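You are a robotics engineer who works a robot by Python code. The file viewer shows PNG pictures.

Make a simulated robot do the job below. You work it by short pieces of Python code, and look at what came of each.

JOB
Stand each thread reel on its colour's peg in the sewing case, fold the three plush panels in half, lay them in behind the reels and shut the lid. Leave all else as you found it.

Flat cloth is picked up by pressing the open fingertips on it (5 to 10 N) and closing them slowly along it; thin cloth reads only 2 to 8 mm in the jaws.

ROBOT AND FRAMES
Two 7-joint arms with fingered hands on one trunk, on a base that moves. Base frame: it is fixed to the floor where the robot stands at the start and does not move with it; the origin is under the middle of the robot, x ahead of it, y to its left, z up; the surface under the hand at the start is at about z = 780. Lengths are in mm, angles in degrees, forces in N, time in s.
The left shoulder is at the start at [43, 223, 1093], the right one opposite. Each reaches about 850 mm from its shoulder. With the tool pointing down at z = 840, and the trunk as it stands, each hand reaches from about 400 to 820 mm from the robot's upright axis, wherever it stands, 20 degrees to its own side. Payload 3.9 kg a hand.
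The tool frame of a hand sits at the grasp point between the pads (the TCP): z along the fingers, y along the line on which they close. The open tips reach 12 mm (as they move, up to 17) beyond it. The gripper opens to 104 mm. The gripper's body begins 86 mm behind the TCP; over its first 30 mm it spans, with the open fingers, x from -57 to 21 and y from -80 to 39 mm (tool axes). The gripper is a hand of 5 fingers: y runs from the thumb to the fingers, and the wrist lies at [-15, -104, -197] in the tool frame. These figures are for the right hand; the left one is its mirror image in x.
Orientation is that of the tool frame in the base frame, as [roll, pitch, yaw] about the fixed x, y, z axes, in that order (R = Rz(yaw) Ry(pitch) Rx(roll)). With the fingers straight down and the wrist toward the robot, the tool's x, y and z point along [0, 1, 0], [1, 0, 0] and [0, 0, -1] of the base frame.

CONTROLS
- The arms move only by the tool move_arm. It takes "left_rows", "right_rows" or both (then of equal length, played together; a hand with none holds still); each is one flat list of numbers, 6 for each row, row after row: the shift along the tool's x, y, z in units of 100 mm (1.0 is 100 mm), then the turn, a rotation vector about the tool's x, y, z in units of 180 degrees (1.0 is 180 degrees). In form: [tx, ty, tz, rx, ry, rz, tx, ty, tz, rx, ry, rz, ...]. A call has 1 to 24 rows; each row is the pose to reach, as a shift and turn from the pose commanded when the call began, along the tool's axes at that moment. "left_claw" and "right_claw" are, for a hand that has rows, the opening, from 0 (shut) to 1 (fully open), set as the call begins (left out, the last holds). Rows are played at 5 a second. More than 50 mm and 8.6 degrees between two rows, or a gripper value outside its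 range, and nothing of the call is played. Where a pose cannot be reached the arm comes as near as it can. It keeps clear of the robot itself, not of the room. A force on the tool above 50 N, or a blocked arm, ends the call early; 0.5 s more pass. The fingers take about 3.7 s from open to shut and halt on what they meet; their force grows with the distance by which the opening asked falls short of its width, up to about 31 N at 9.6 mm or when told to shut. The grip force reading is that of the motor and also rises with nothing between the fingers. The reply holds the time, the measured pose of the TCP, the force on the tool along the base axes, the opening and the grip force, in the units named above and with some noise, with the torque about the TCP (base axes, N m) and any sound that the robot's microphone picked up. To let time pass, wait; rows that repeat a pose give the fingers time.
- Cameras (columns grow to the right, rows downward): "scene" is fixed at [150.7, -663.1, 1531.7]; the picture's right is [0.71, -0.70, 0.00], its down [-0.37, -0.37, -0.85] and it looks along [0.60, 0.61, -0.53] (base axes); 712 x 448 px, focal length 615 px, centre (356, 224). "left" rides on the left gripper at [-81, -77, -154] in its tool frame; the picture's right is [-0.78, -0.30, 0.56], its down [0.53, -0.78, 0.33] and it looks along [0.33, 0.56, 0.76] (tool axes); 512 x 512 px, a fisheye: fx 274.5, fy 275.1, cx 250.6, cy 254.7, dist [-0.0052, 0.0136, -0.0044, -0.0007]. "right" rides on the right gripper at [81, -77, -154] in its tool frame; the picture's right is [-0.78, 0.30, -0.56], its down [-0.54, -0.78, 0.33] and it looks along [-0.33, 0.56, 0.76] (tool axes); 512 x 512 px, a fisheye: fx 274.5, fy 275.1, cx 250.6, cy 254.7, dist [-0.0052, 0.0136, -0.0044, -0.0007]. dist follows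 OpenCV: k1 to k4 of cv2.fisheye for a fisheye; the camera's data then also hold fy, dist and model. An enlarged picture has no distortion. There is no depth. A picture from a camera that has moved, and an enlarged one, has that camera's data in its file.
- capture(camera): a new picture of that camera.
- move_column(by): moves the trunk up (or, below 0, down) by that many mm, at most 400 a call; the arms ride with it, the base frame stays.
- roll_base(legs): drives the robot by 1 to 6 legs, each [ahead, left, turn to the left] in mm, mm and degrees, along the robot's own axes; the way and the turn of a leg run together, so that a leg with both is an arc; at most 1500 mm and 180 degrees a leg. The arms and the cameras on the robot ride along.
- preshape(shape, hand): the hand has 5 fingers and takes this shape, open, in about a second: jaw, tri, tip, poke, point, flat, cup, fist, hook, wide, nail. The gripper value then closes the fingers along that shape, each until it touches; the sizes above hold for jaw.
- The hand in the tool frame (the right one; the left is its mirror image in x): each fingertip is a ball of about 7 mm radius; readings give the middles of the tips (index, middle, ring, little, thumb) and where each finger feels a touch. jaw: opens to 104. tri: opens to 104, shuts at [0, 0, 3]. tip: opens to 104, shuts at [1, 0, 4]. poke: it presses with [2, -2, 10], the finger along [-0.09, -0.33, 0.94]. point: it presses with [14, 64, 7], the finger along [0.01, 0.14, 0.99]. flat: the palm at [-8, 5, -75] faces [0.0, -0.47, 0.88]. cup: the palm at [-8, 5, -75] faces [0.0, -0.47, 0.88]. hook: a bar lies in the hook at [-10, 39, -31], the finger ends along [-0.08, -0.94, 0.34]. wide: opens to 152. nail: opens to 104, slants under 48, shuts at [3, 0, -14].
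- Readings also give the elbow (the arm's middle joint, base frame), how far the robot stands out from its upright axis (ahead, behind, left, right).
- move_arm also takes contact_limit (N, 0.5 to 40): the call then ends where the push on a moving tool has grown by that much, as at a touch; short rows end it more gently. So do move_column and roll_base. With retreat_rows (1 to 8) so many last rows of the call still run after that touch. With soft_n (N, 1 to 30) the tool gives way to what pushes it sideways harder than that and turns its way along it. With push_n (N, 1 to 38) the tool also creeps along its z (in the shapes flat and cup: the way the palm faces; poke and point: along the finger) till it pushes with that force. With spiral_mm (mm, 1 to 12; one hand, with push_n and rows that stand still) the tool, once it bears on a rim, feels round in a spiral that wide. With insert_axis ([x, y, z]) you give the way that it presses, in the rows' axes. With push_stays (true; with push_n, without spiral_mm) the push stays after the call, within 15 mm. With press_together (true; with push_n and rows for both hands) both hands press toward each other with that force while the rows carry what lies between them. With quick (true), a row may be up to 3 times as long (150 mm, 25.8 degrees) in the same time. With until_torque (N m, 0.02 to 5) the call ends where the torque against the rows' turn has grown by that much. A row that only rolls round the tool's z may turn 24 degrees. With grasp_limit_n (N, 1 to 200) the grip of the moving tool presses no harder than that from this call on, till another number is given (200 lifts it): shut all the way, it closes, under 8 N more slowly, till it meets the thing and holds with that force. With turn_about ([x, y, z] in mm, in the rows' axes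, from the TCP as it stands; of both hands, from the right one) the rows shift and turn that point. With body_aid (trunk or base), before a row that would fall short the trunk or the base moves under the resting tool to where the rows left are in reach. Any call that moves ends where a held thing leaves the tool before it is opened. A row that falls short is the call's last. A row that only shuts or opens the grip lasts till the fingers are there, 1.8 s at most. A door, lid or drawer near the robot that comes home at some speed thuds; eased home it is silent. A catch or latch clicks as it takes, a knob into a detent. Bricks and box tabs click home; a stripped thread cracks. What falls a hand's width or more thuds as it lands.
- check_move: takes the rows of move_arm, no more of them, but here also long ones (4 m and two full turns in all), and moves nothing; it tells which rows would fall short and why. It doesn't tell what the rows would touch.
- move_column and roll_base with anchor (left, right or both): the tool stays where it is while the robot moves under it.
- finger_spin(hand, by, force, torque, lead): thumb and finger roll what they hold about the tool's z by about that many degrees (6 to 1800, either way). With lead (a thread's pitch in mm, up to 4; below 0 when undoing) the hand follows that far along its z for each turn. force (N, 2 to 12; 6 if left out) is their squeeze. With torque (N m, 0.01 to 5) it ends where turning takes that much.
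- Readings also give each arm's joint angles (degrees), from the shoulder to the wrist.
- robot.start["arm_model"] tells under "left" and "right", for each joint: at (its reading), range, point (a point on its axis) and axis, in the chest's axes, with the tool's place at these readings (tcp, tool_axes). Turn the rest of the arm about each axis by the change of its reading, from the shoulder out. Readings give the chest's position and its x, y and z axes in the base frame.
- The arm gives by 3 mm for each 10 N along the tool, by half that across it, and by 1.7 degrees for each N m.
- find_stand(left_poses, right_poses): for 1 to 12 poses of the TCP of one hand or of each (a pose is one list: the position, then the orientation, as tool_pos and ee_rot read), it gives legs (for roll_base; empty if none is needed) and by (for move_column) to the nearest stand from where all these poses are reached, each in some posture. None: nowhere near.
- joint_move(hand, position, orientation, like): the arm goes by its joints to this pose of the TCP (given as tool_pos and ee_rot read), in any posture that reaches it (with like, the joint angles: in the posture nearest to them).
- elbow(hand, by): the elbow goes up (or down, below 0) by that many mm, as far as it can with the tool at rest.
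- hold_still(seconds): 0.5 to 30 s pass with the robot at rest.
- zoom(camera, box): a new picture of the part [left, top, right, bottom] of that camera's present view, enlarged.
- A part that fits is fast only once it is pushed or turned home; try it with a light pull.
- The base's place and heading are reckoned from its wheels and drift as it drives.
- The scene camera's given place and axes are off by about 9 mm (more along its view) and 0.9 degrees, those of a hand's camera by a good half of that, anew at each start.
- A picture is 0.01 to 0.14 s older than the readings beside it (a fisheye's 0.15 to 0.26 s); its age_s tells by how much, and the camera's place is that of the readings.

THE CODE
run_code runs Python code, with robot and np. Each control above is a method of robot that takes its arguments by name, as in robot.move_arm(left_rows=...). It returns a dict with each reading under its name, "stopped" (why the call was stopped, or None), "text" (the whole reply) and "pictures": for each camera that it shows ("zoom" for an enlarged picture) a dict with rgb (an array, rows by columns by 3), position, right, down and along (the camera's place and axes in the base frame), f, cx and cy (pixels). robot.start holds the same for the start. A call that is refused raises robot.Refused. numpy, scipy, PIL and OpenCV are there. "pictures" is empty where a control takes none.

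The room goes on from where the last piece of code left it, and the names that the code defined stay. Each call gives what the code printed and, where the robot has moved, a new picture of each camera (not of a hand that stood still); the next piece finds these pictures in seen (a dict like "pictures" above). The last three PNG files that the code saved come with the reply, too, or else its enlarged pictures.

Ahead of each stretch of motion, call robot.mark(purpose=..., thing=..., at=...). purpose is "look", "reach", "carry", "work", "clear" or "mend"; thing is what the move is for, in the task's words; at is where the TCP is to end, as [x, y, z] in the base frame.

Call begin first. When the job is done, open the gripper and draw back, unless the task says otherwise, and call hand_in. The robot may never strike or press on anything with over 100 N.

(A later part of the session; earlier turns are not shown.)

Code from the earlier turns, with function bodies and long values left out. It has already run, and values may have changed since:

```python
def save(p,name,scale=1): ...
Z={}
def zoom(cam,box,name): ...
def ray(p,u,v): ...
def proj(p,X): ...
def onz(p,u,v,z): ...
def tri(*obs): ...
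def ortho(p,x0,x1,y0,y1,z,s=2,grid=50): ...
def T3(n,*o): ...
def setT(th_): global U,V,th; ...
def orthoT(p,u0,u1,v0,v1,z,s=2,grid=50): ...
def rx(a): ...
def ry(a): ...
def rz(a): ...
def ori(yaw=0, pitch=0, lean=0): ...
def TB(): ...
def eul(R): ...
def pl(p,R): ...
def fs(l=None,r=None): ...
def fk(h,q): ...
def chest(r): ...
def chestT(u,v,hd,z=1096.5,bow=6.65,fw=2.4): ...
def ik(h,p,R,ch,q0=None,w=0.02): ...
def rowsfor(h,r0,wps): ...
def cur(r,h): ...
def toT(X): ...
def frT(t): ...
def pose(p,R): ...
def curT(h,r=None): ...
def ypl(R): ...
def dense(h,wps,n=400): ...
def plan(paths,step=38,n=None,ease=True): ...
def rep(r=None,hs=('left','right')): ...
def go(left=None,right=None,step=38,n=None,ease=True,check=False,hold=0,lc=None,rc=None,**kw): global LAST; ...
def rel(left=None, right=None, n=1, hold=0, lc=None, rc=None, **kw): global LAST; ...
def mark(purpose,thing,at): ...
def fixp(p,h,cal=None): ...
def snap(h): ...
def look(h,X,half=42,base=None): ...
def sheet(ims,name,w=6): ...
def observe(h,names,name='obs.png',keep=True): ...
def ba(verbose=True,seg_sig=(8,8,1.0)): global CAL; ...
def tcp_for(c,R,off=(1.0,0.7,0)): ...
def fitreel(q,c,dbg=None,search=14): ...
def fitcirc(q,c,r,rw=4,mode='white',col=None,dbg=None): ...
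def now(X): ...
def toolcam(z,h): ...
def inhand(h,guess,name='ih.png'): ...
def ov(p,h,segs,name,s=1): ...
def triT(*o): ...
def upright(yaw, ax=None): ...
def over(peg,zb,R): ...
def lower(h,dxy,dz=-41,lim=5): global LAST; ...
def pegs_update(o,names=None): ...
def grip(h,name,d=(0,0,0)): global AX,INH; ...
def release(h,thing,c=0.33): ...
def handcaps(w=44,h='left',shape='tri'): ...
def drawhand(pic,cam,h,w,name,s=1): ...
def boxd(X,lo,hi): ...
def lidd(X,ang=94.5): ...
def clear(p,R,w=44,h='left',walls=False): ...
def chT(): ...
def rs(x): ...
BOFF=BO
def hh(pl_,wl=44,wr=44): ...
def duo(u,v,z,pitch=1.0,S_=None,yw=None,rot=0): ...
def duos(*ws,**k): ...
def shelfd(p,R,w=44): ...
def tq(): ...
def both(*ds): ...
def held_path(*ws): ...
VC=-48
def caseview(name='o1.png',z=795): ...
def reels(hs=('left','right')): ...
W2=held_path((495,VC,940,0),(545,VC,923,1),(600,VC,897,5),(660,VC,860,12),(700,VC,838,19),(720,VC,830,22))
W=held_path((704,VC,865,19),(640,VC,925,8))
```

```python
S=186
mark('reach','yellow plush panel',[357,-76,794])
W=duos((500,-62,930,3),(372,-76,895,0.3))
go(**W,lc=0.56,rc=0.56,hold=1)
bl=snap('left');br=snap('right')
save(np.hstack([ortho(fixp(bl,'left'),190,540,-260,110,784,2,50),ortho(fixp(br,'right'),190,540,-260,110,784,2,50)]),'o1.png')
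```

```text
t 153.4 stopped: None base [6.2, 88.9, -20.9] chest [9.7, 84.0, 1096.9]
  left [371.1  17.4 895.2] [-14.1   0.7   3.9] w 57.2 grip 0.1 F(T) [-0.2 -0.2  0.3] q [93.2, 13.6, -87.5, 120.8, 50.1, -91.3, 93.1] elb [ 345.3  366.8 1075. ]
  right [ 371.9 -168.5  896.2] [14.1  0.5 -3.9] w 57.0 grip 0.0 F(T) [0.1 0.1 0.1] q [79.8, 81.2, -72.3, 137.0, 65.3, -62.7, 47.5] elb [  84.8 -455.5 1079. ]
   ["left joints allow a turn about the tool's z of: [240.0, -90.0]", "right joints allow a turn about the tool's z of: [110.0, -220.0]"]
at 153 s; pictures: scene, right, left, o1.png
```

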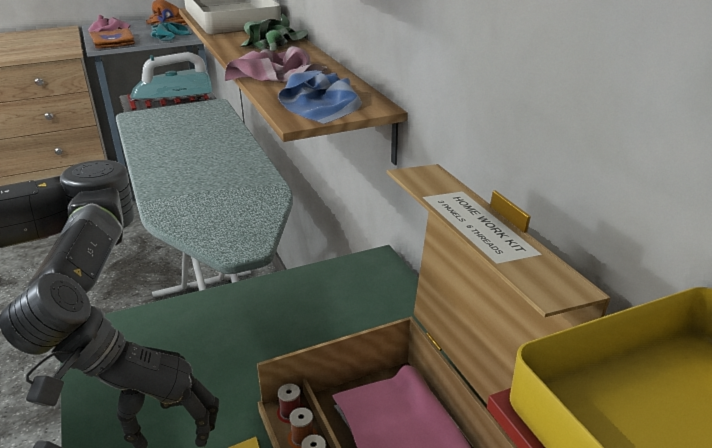

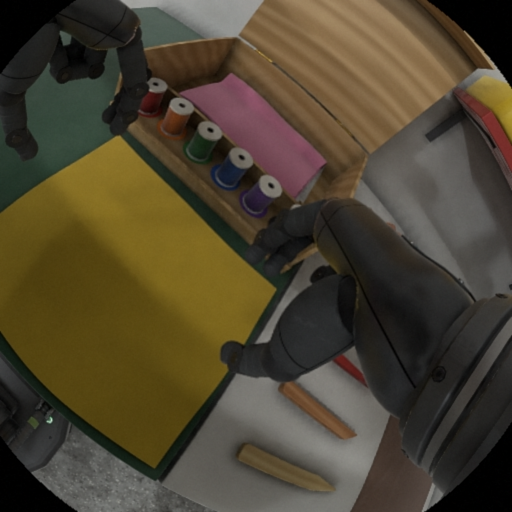

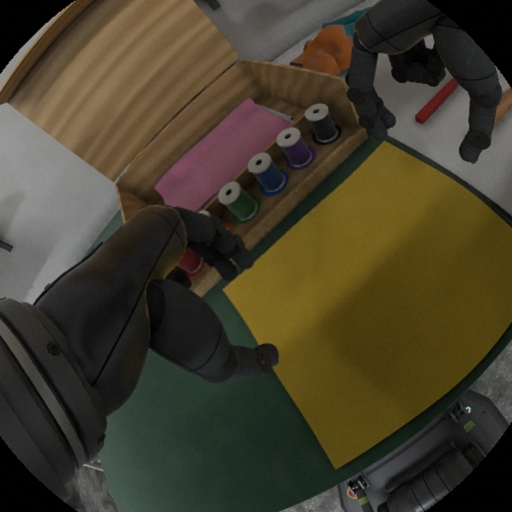

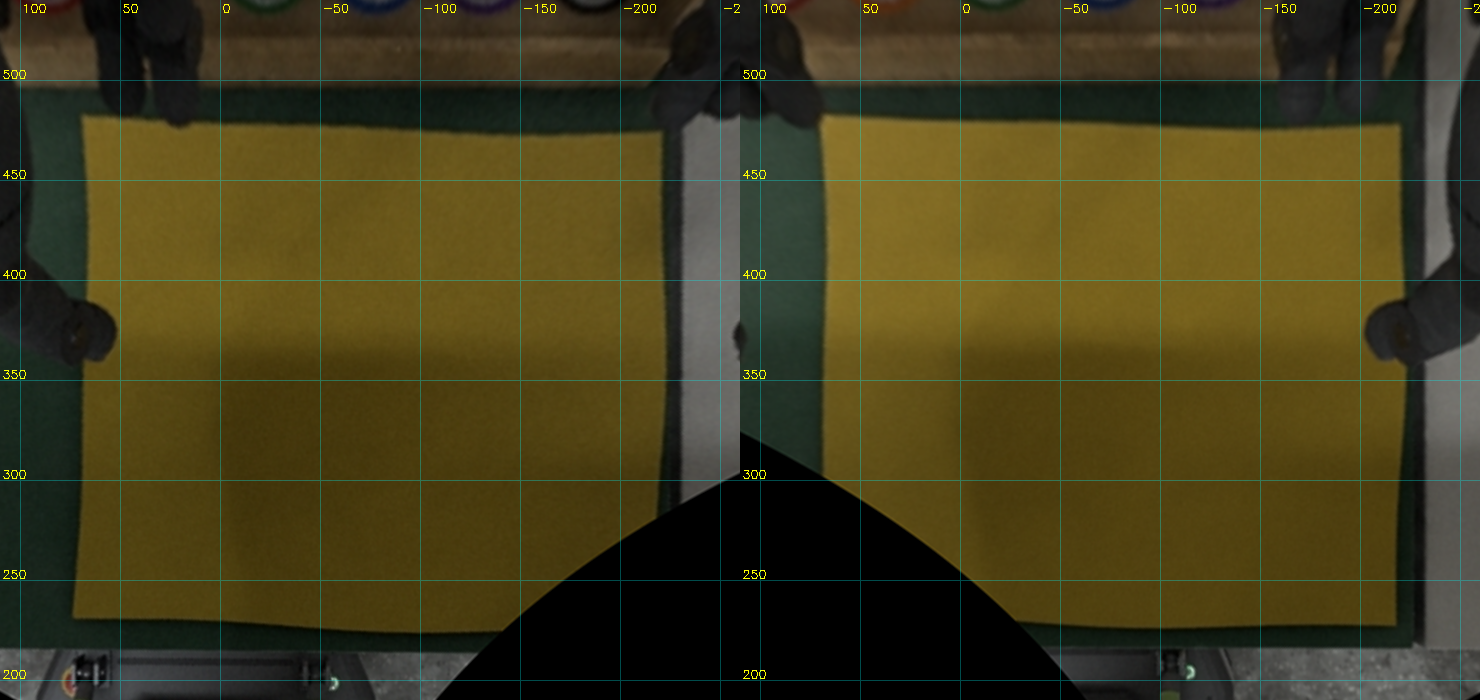

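```python
W=duos((356,-75.5,835,0.3),(355,-75.5,799,0.3),rot=-0.8)
go(**W,step=32)
tq()
rel(left=[0,0,0],right=[0,0,0],n=5,push_n=7);tq()
bl=snap('left');br=snap('right')
save(np.hstack([ortho(fixp(bl,'left'),190,540,-260,110,784,2,50),ortho(fixp(br,'right'),190,540,-260,110,784,2,50)]),'o1.png')
```

```text
t 154.8 stopped: None base [6.2, 88.9, -20.9] chest [9.6, 84.1, 1097.8]
  left [356.7  17.4 798.7] [-14.7   0.    4.3] w 57.2 grip 0.1 F(T) [-0.1 -0.1  0.2] q [83.4, 13.6, -98.1, 119.7, 36.0, -85.9, 97.1] elb [ 336.8  366.8 1018. ]
  right [ 352.7 -169.1  798.1] [13.5  0.2 -3.9] w 57.0 grip 0.0 F(T) [-0.  -0.2  0.2] q [65.2, 81.3, -80.8, 136.8, 41.9, -51.4, 57.2] elb [  78.5 -455.7 1061. ]
   ["left joints allow a turn about the tool's z of: [60.0, -90.0]", "right joints allow a turn about the tool's z of: [110.0, -220.0]"]
left torque tool [ 11.  16. -11.] tips [-7.3, 35.7, 4.1] [9.2, 35.6, 3.5] [-0.2, -37.9, 2.9]
right torque tool [11.  9.  1.] tips [8.9, 36.2, 4.1] [-8.8, 36.2, 4.1] [0.4, -37.2, 2.5]
t 156.4 stopped: None base [6.2, 88.9, -20.9] chest [8.7, 85.0, 1097.9]
  left [356.6  16.6 794.3] [-14.6   0.3   4.3] w 58.6 grip 0.0 F(T) [0.6 1.4 7.2] q [82.7, 13.4, -98.5, 119.2, 35.0, -85.8, 97.2] elb [ 335.9  366.5 1014. ]
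  right [ 352.8 -168.6  794.1] [13.3  0.5 -3.7] w 59.7 grip 0.1 F(T) [ 0.1 -1.8  8.4] q [64.4, 80.9, -81.0, 136.4, 40.3, -51.1, 58.0] elb [  79.4 -455.4 1059. ]
   ["left joints allow a turn about the tool's z of: [60.0, -90.0]", "right joints allow a turn about the tool's z of: [110.0, -220.0]"]
left torque tool [-70.  60. -25.] tips [-9.3, 35.7, 4.4] [9.2, 35.6, 3.5] [-0.2, -37.9, 2.9]
right torque tool [ 24. -85.  81.] tips [8.9, 36.2, 4.1] [-8.8, 36.2, 4.1] [0.4, -37.2, 2.5]
at 156 s; pictures: scene, right, left, o1.png
```

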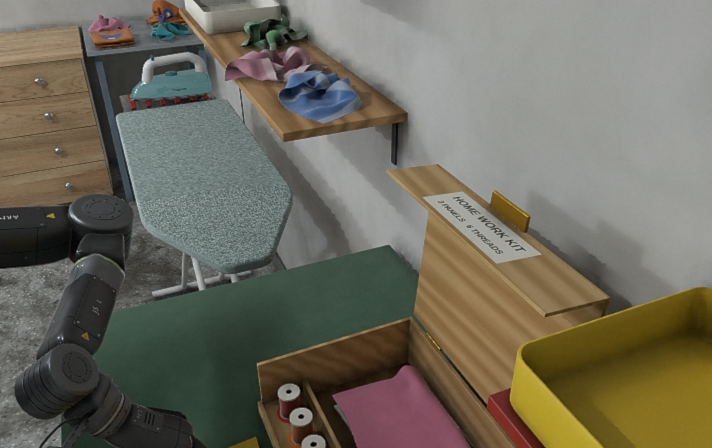

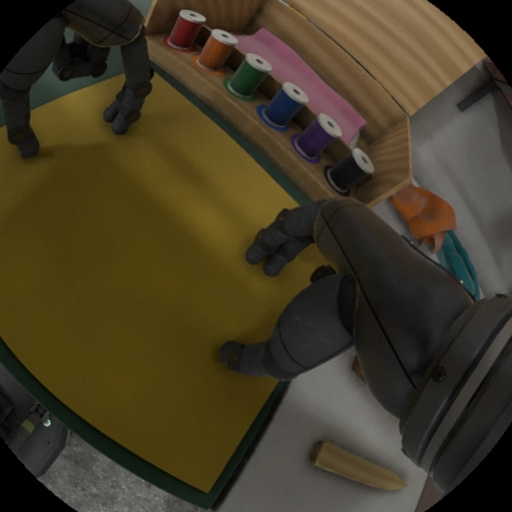

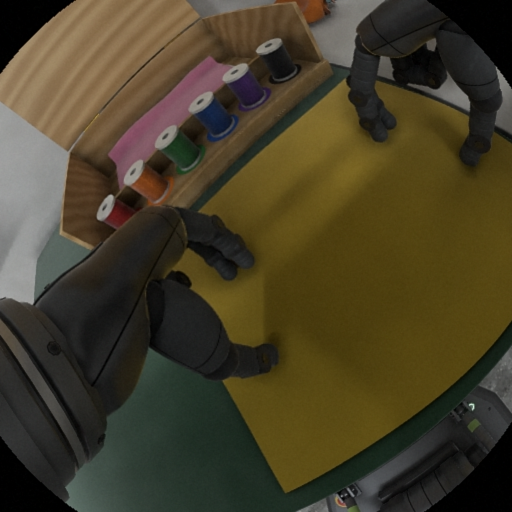

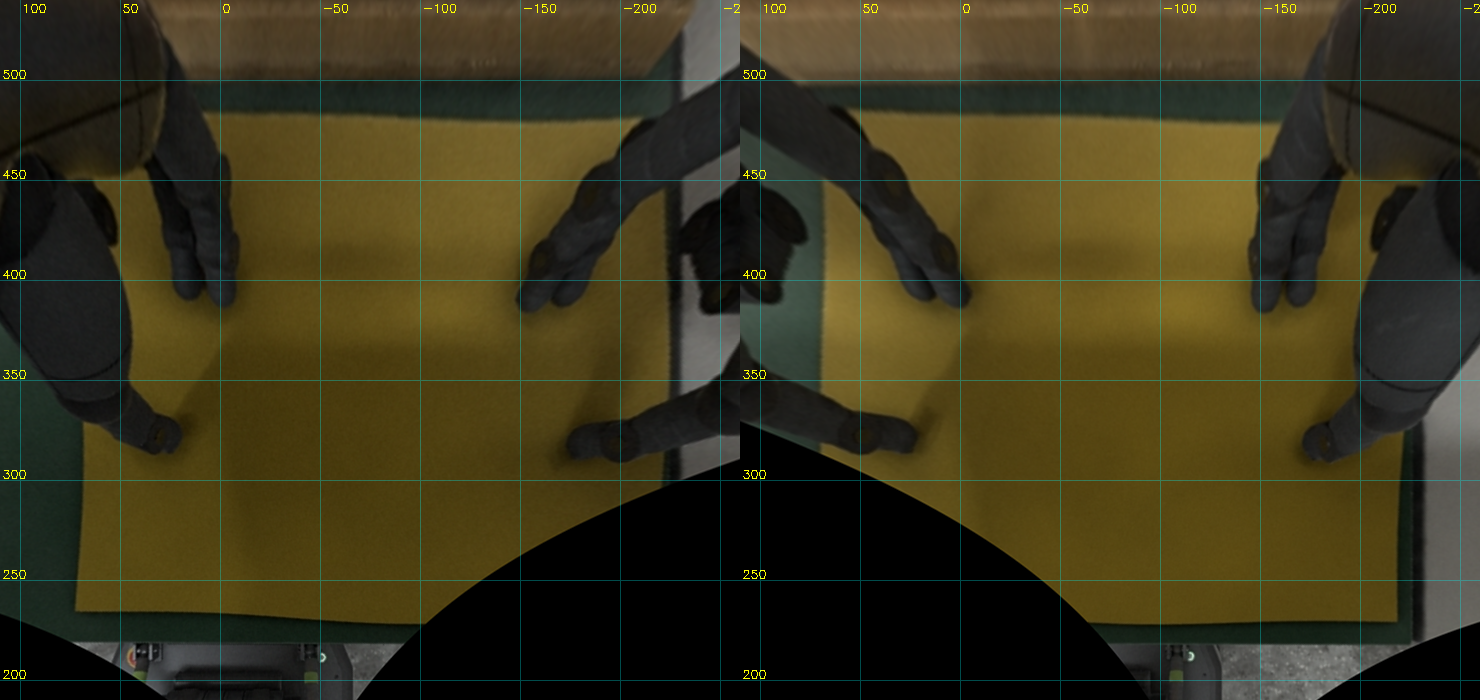

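```python
mark('work','yellow plush panel',[355,-76,794])
rel(left=[0,0,0],right=[0,0,0],n=12,push_n=7,lc=0.0,rc=0.0)
tq()
bl=snap('left');br=snap('right')
save(np.hstack([ortho(fixp(bl,'left'),190,540,-260,110,784,2,50),ortho(fixp(br,'right'),190,540,-260,110,784,2,50)]),'o1.png')
```

```text
t 161.9 stopped: None base [6.2, 88.9, -20.9] chest [8.9, 85.0, 1097.8]
  left [355.7  17.  794.2] [-14.7   0.1   4.3] w 1.6 grip 31.2 F(T) [0.1 0.5 6.5] q [82.6, 13.5, -98.4, 119.4, 35.0, -85.8, 97.1] elb [ 335.9  366.5 1013. ]
  right [ 352.2 -168.   793.7] [13.4  0.3 -3.9] w 0.0 grip 31.1 F(T) [ 0.7 -0.6  7.5] q [64.4, 80.9, -80.9, 136.4, 40.9, -51.0, 57.8] elb [  79.4 -455.4 1059. ]
   ["left joints allow a turn about the tool's z of: [60.0, -90.0]", "right joints allow a turn about the tool's z of: [110.0, -220.0]"]
left torque tool [ -1.  36. -20.] tips [-8.8, -1.1, 3.8] [7.7, 4.4, -0.2] [-1.7, -15.3, 2.1]
right torque tool [ 86. -61. -35.] tips [6.1, -4.0, 1.8] [-8.3, -3.4, -0.2] [1.8, -19.3, 2.0]
at 162 s; pictures: scene, right, left, o1.png
```

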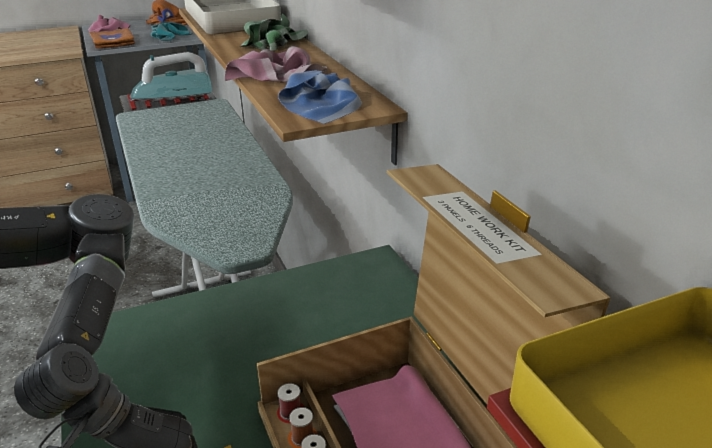

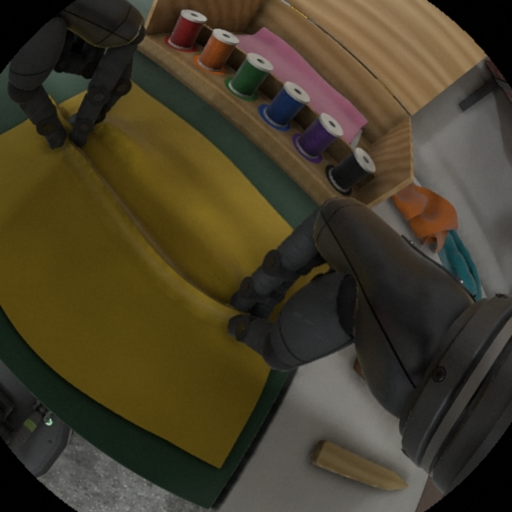

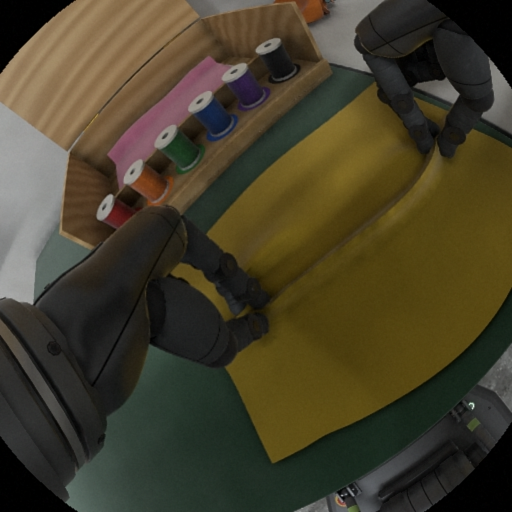

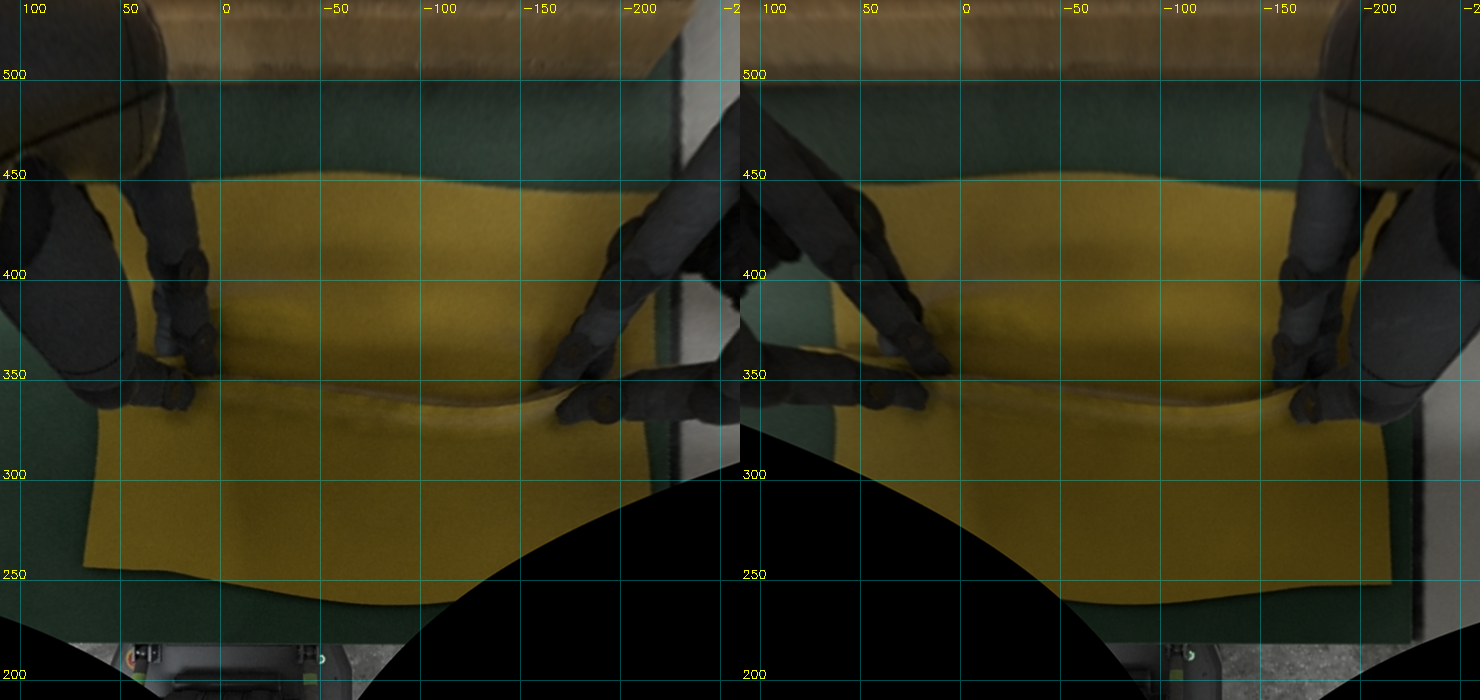

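```python
mark('work','yellow plush panel',[445,-49,928])
W=held_path((354,-75.5,830,0.3,0),(372,-68,910,0.3,1),(445,-49,928,0.3,2.5))
go(**W,step=24,hold=2)
Z['hl']=snap('left');Z['hr']=snap('right')
save(np.hstack([Z['hl']['rgb'],Z['hr']['rgb']]).astype(float).__mul__(1.5).clip(0,255).astype(np.uint8),'m.png',1.5)
```

```text
t 164.5 stopped: None base [6.2, 88.9, -20.9] chest [10.2, 84.1, 1097.8]
  left [443.3  42.6 925. ] [-12.1   0.2   4.2] w 0.8 grip 31.1 F(T) [ 0.1 -1.7 -0.1] q [94.9, 18.8, -83.2, 111.2, 54.8, -86.0, 81.2] elb [ 339.5  396.7 1088. ]
  right [ 448.7 -142.   924.5] [15.8  0.3 -3.9] w 0.0 grip 31.1 F(T) [0.2 1.2 0.2] q [83.6, 66.1, -69.2, 122.0, 69.0, -69.2, 42.1] elb [ 165.1 -427.6 1067. ]
   ["left joints allow a turn about the tool's z of: [220.0, -130.0]", "right joints allow a turn about the tool's z of: [150.0, -200.0]"]
at 165 s; pictures: scene, right, left, m.png
```

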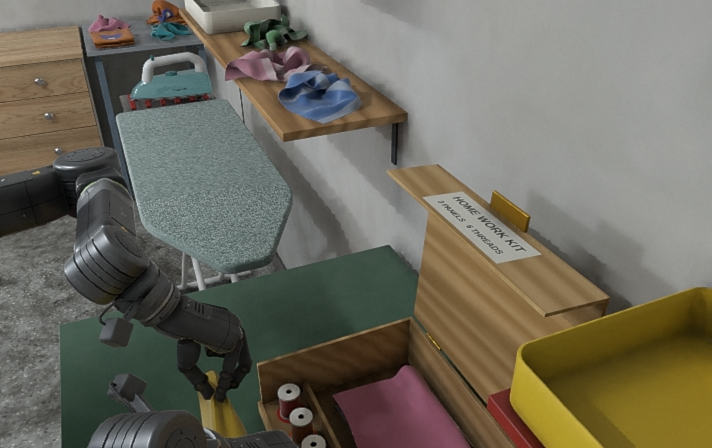

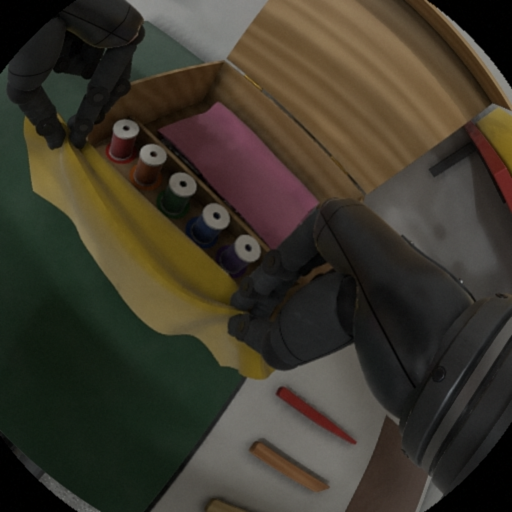

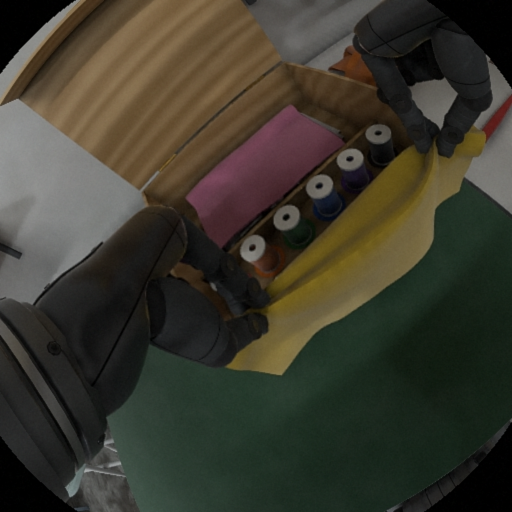

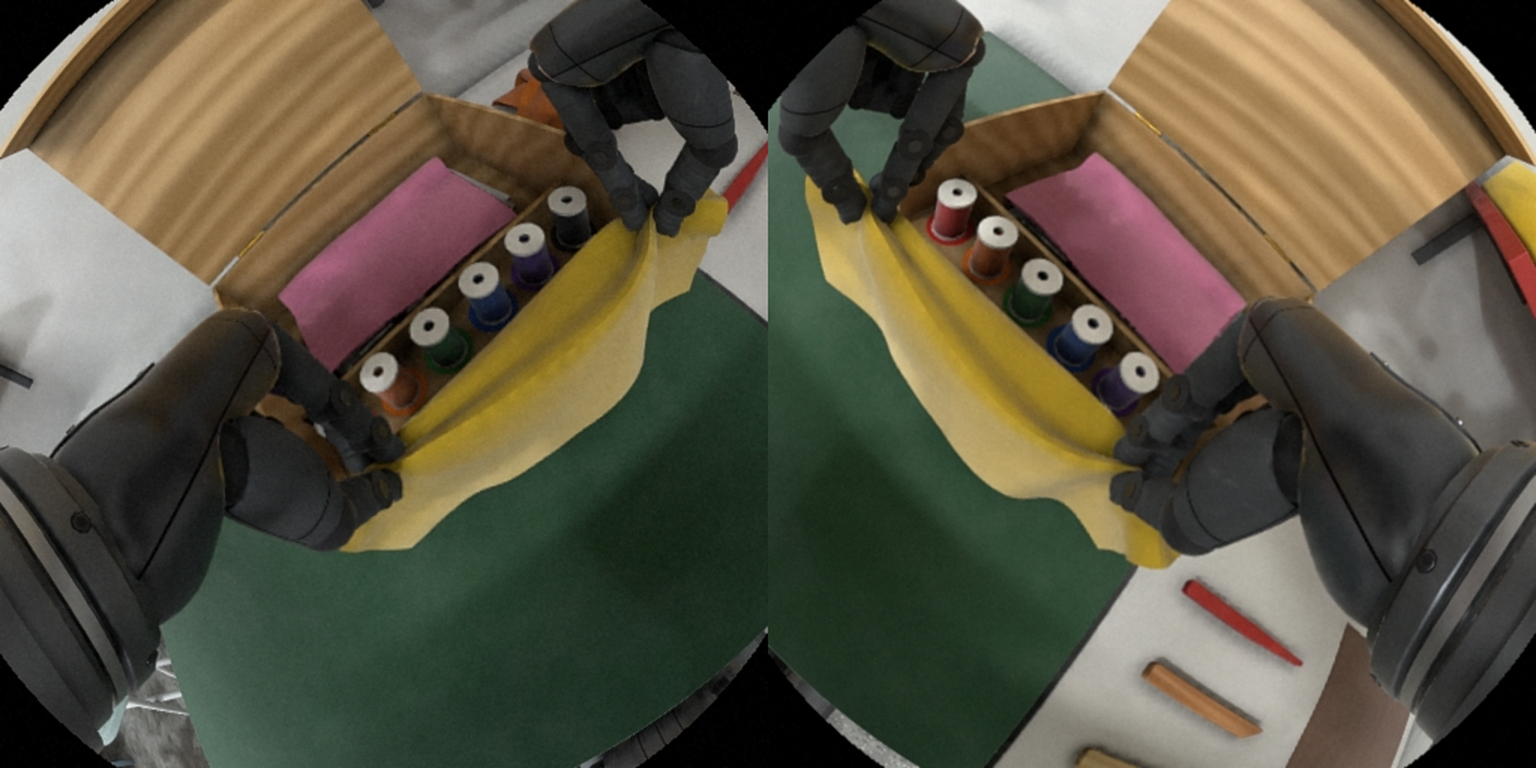

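```python
print(triT(('hl','left',283,375),('hr','right',33,187)),triT(('hl','left',460,188),('hr','right',220,366)))
mark('carry','yellow plush panel',[710,-49,842])
W2=held_path((495,-49,920,0.3),(545,-49,908,1),(600,-49,888,5),(655,-49,862,12),(690,-49,847,17),(711,-49,841,20))
print(clear(*W2['left'][-1],34,'left',True),clear(*W2['right'][-1],34,'right',True))
go(**W2,step=21,hold=1)
caseview(z=812)
```

```text
(array([412.3,  79.7, 832.6]), [2.0, 2.0]) (array([ 426.3, -178.8,  837.1]), [0.5, 0.5])
{'lid': 26, 'wall': 171, 'table': 37, 'L': 21, 'R': 192, 'B': 20, 'div': 65} {'lid': 21, 'wall': 165, 'table': 39, 'L': 196, 'R': 23, 'B': 14, 'div': 71}
t 168.5 stopped: None base [6.2, 88.9, -20.9] chest [12.1, 83.8, 1097.2]
  left [708.7  42.5 840.1] [-13.1  19.4  -0.4] w 0.3 grip 31.2 F(T) [-0.4 -1.8 -0.3] q [85.3, 4.4, -88.7, 54.5, 33.4, -44.5, 60.3] elb [ 344.3  315.2 1029. ]
  right [ 713.2 -141.9  840.1] [16.3 18.7  1.8] w 0.0 grip 30.9 F(T) [ 0.3  0.7 -0.1] q [76.5, 36.4, -71.1, 66.1, 55.7, -35.4, 18.4] elb [ 278.8 -314.6 1005. ]
   ["left joints allow a turn about the tool's z of: [20.0, -50.0]", "right joints allow a turn about the tool's z of: [110.0, -10.0]"]
at 168 s; pictures: scene, right, left, o1.png
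```

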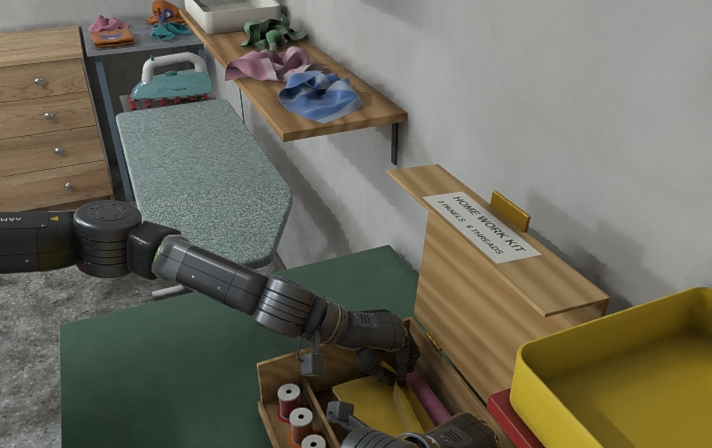

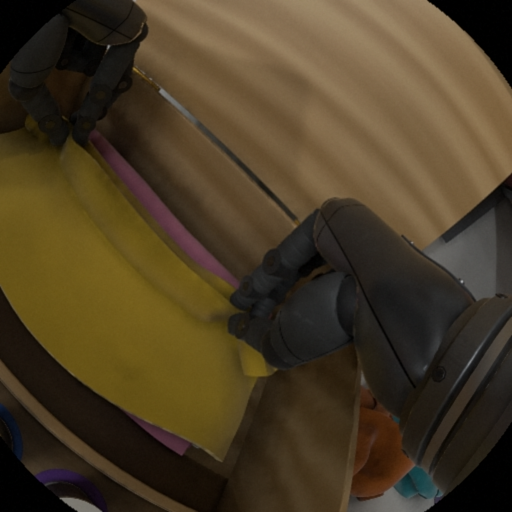

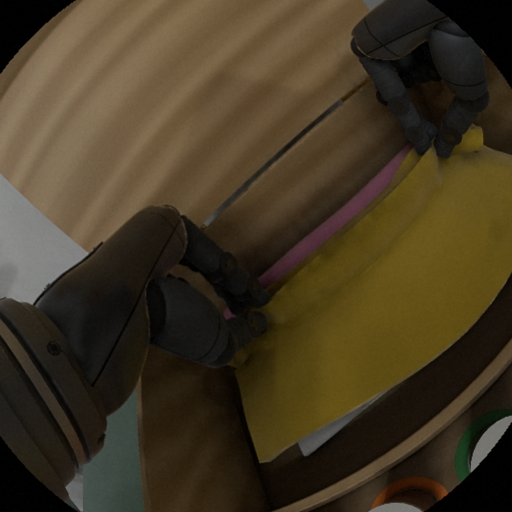

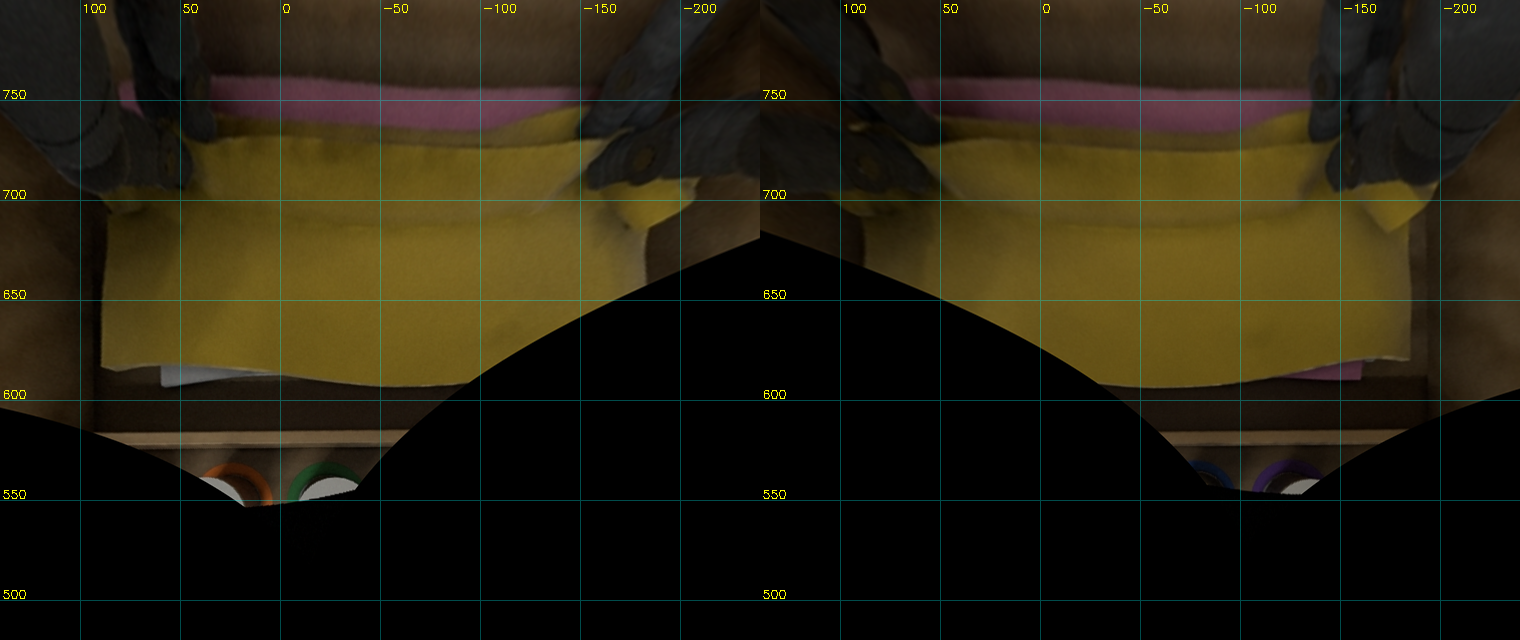

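```python
mark('clear','yellow plush panel',[620,-49,940])
rel(left=[-3,0,3],right=[-3,0,3],n=2,hold=3,lc=0.33,rc=0.33)
W=held_path((698,-49,875,17),(640,-49,930,8))
go(**W,step=25,hold=1)
caseview(z=812)
Z['m1']=look('right',[670,-175,805],65);Z['m2']=look('left',[670,75,805],65)
save(np.hstack([Z['m2']['rgb'],Z['m1']['rgb']]).astype(float).__mul__(1.7).clip(0,255).astype(np.uint8),'m.png',1.5)
```

```text
t 169.7 stopped: None base [6.2, 88.9, -20.9] chest [12.2, 83.8, 1097.2]
  left [706.   42.7 843.4] [-13.1  19.4  -0.4] w 32.9 grip 0.1 F(T) [-0.3 -0.3 -0.1] q [85.5, 5.0, -88.5, 56.0, 33.2, -45.4, 60.8] elb [ 344.2  318.4 1031. ]
  right [ 710.3 -141.8  843.3] [16.2 18.7  1.8] w 35.1 grip 0.1 F(T) [ 0.5 -0.6 -0.3] q [76.5, 37.0, -70.9, 67.4, 55.1, -36.0, 19.3] elb [ 277.  -318.5 1006. ]
   ["left joints allow a turn about the tool's z of: [20.0, -50.0]", "right joints allow a turn about the tool's z of: [110.0, -10.0]"]
t 171.5 stopped: None base [6.2, 88.9, -20.9] chest [11.9, 83.8, 1097.8]
  left [637.8  43.5 929.9] [-12.8   8.7   2.3] w 32.9 grip 0.1 F(T) [ 0.1 -0.3 -0.2] q [94.5, 10.7, -83.6, 72.1, 51.0, -64.4, 56.4] elb [ 348.1  350.8 1085. ]
  right [ 641.6 -141.7  929.2] [16.   8.3 -1.5] w 34.8 grip 0.0 F(T) [ 0.4 -0.3 -0.1] q [85.8, 44.1, -69.7, 82.1, 65.5, -58.3, 22.6] elb [ 263.3 -350.3 1055. ]
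   ["left joints allow a turn about the tool's z of: [80.0, -70.0]", "right joints allow a turn about the tool's z of: [130.0, -70.0]"]
at 171 s; pictures: scene, right, left, o1.png, m.png
```

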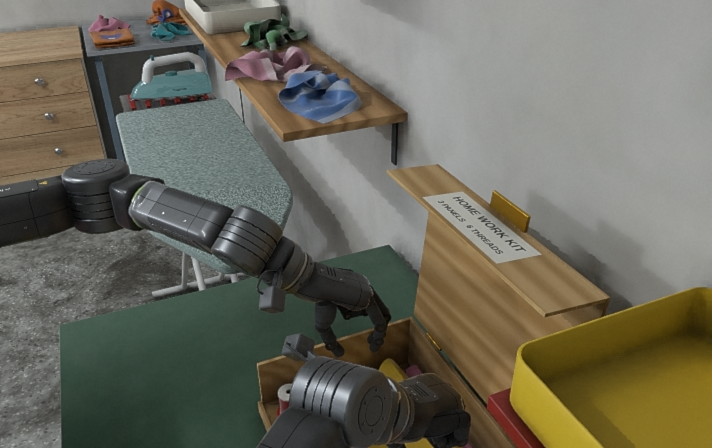

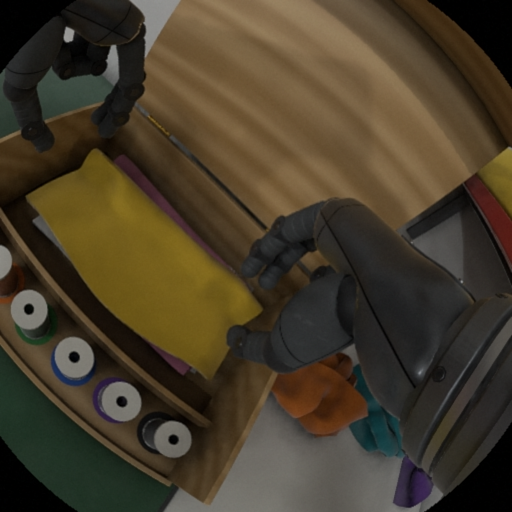

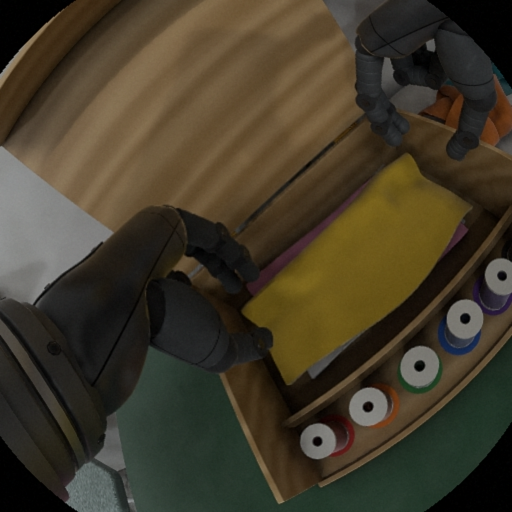

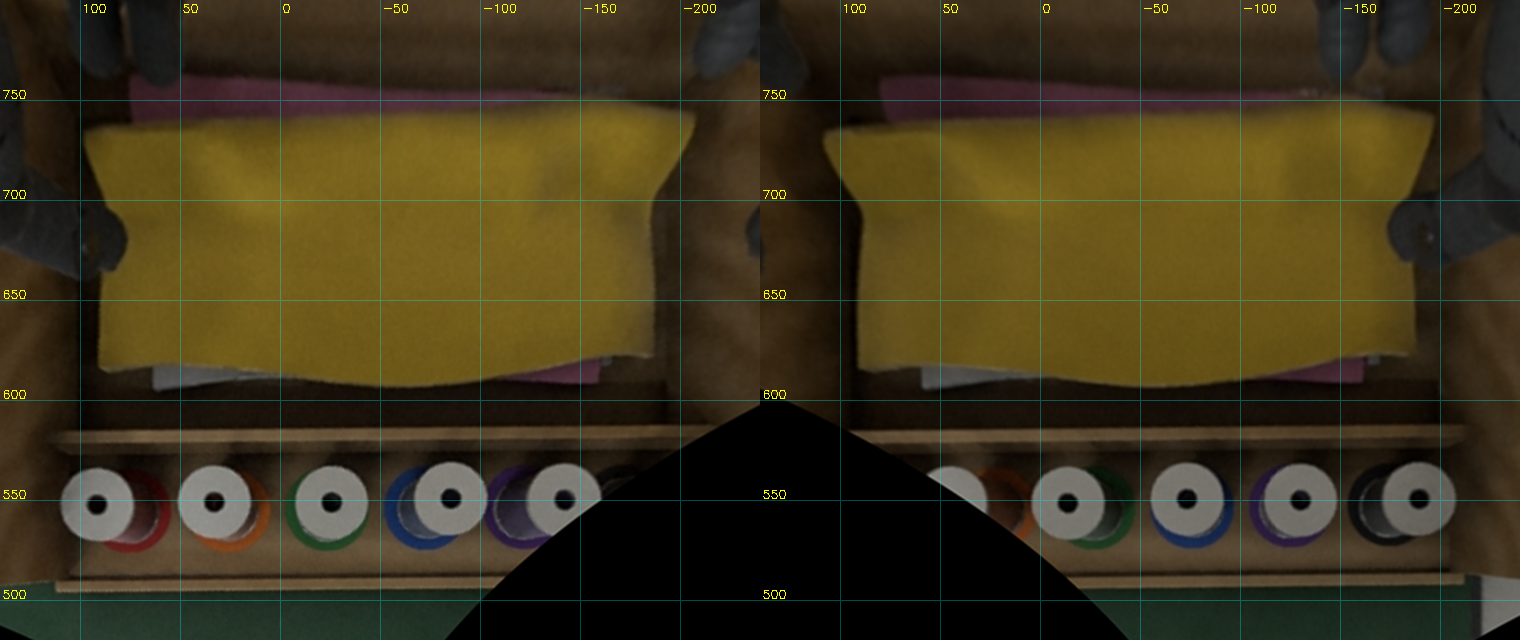

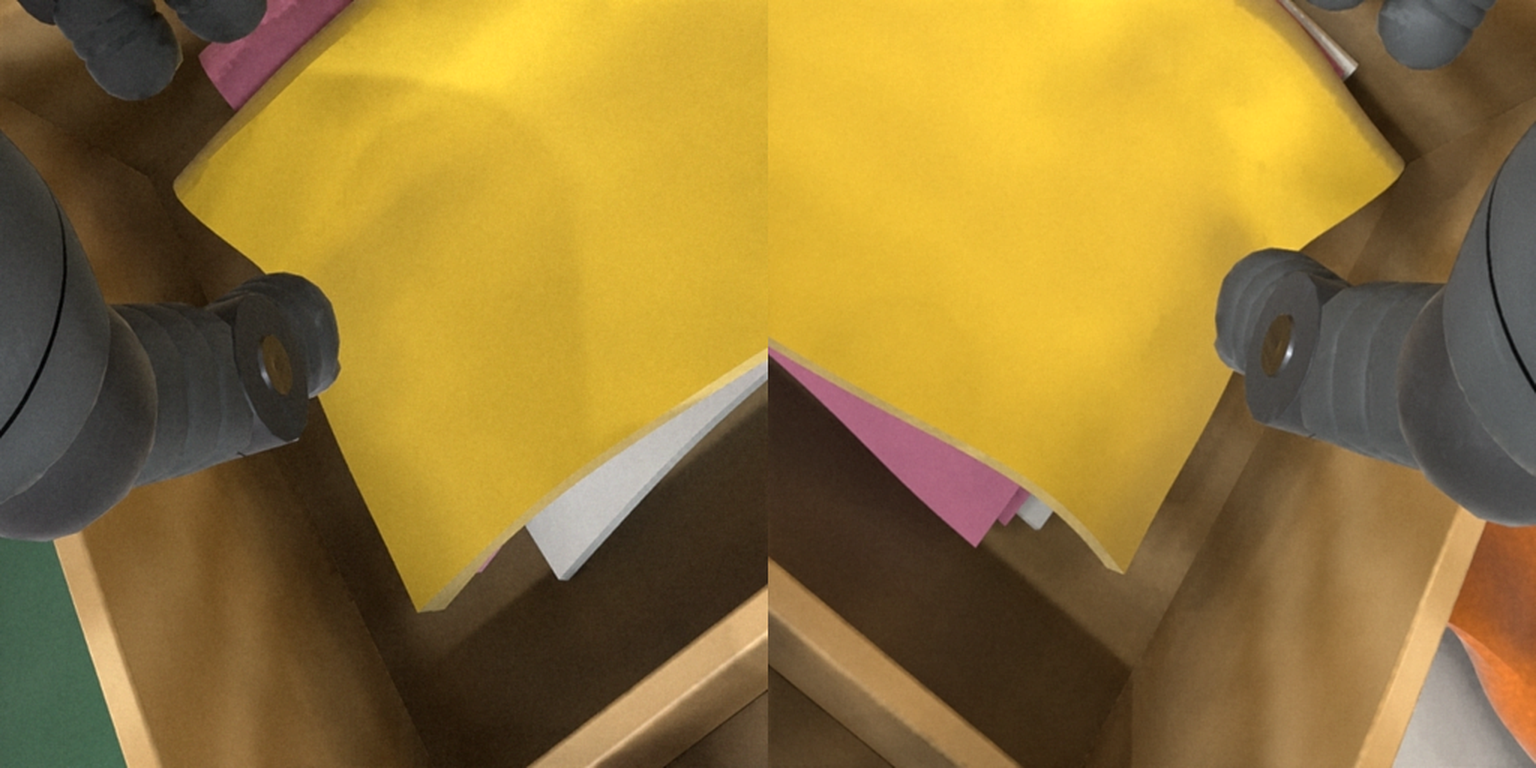

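```python
BO=BOFF.copy();BOFF=np.zeros(3)
print('barrel L end',triT(('z4','left',221,243),('a2','right',112,367),('a3','scene',220,335)))
print('barrel R end',triT(('z4','left',372,193),('a2','right',129,388),('a3','scene',242,362)))
for n_,a,b,c in [('apronFL',(44,381),(133,114),(151,53)),('apronBL',(44,349),(189,133),(240,42)),('apronBR',(393,136),(387,413),(530,275)),('tabL',(131,274),(287,230),(335,89)),('tabR',(200,231),(329,290),(396,133))]:
    print(n_,triT(('a1','left',*a),('a2','right',*b),('a3','scene',*c)))
BOFF=BO
Z['n1']=look('right',[773,50,881],35);Z['n2']=look('left',[773,50,881],45)
save(np.hstack([Z['n2']['rgb'],Z['n1']['rgb']]).astype(float).__mul__(1.4).clip(0,255).astype(np.uint8),'m.png',1.0)
zoom('scene',[470,175,550,245],'n3');
```

```text
barrel L end (array([769.3,  69.1, 879.5]), [1.0, 1.6, 0.9])
barrel R end (array([768.4,  29.6, 881. ]), [0.2, 0.1, 0.2])
apronFL (array([ 717.1,  115. , 1154.2]), [1.3, 0.8, 0.6])
apronBL (array([ 797.7,  115.7, 1146.4]), [0.5, 0.3, 0.4])
apronBR (array([ 795.1, -217.9, 1145.9]), [0.3, 0.2, 0.6])
tabL (array([ 797.4,  -17.1, 1168.7]), [0.7, 0.3, 0.6])
tabR (array([ 798.1,  -85.3, 1167.7]), [0.9, 0.3, 0.7])
n3 (448, 712, 3) {'position': array([ 150.7, -663.1, 1531.7]), 'right': array([ 0.7, -0.7,  0. ]), 'down': array([-0.4, -0.4, -0.9]), 'along': array([ 0.6,  0.6, -0.5]), 'f': 3938.8, 'cx': -629.6, 'cy': 313.6, 'age_s': 0.081}
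at 171 s; pictures: m.png, n3.png
```

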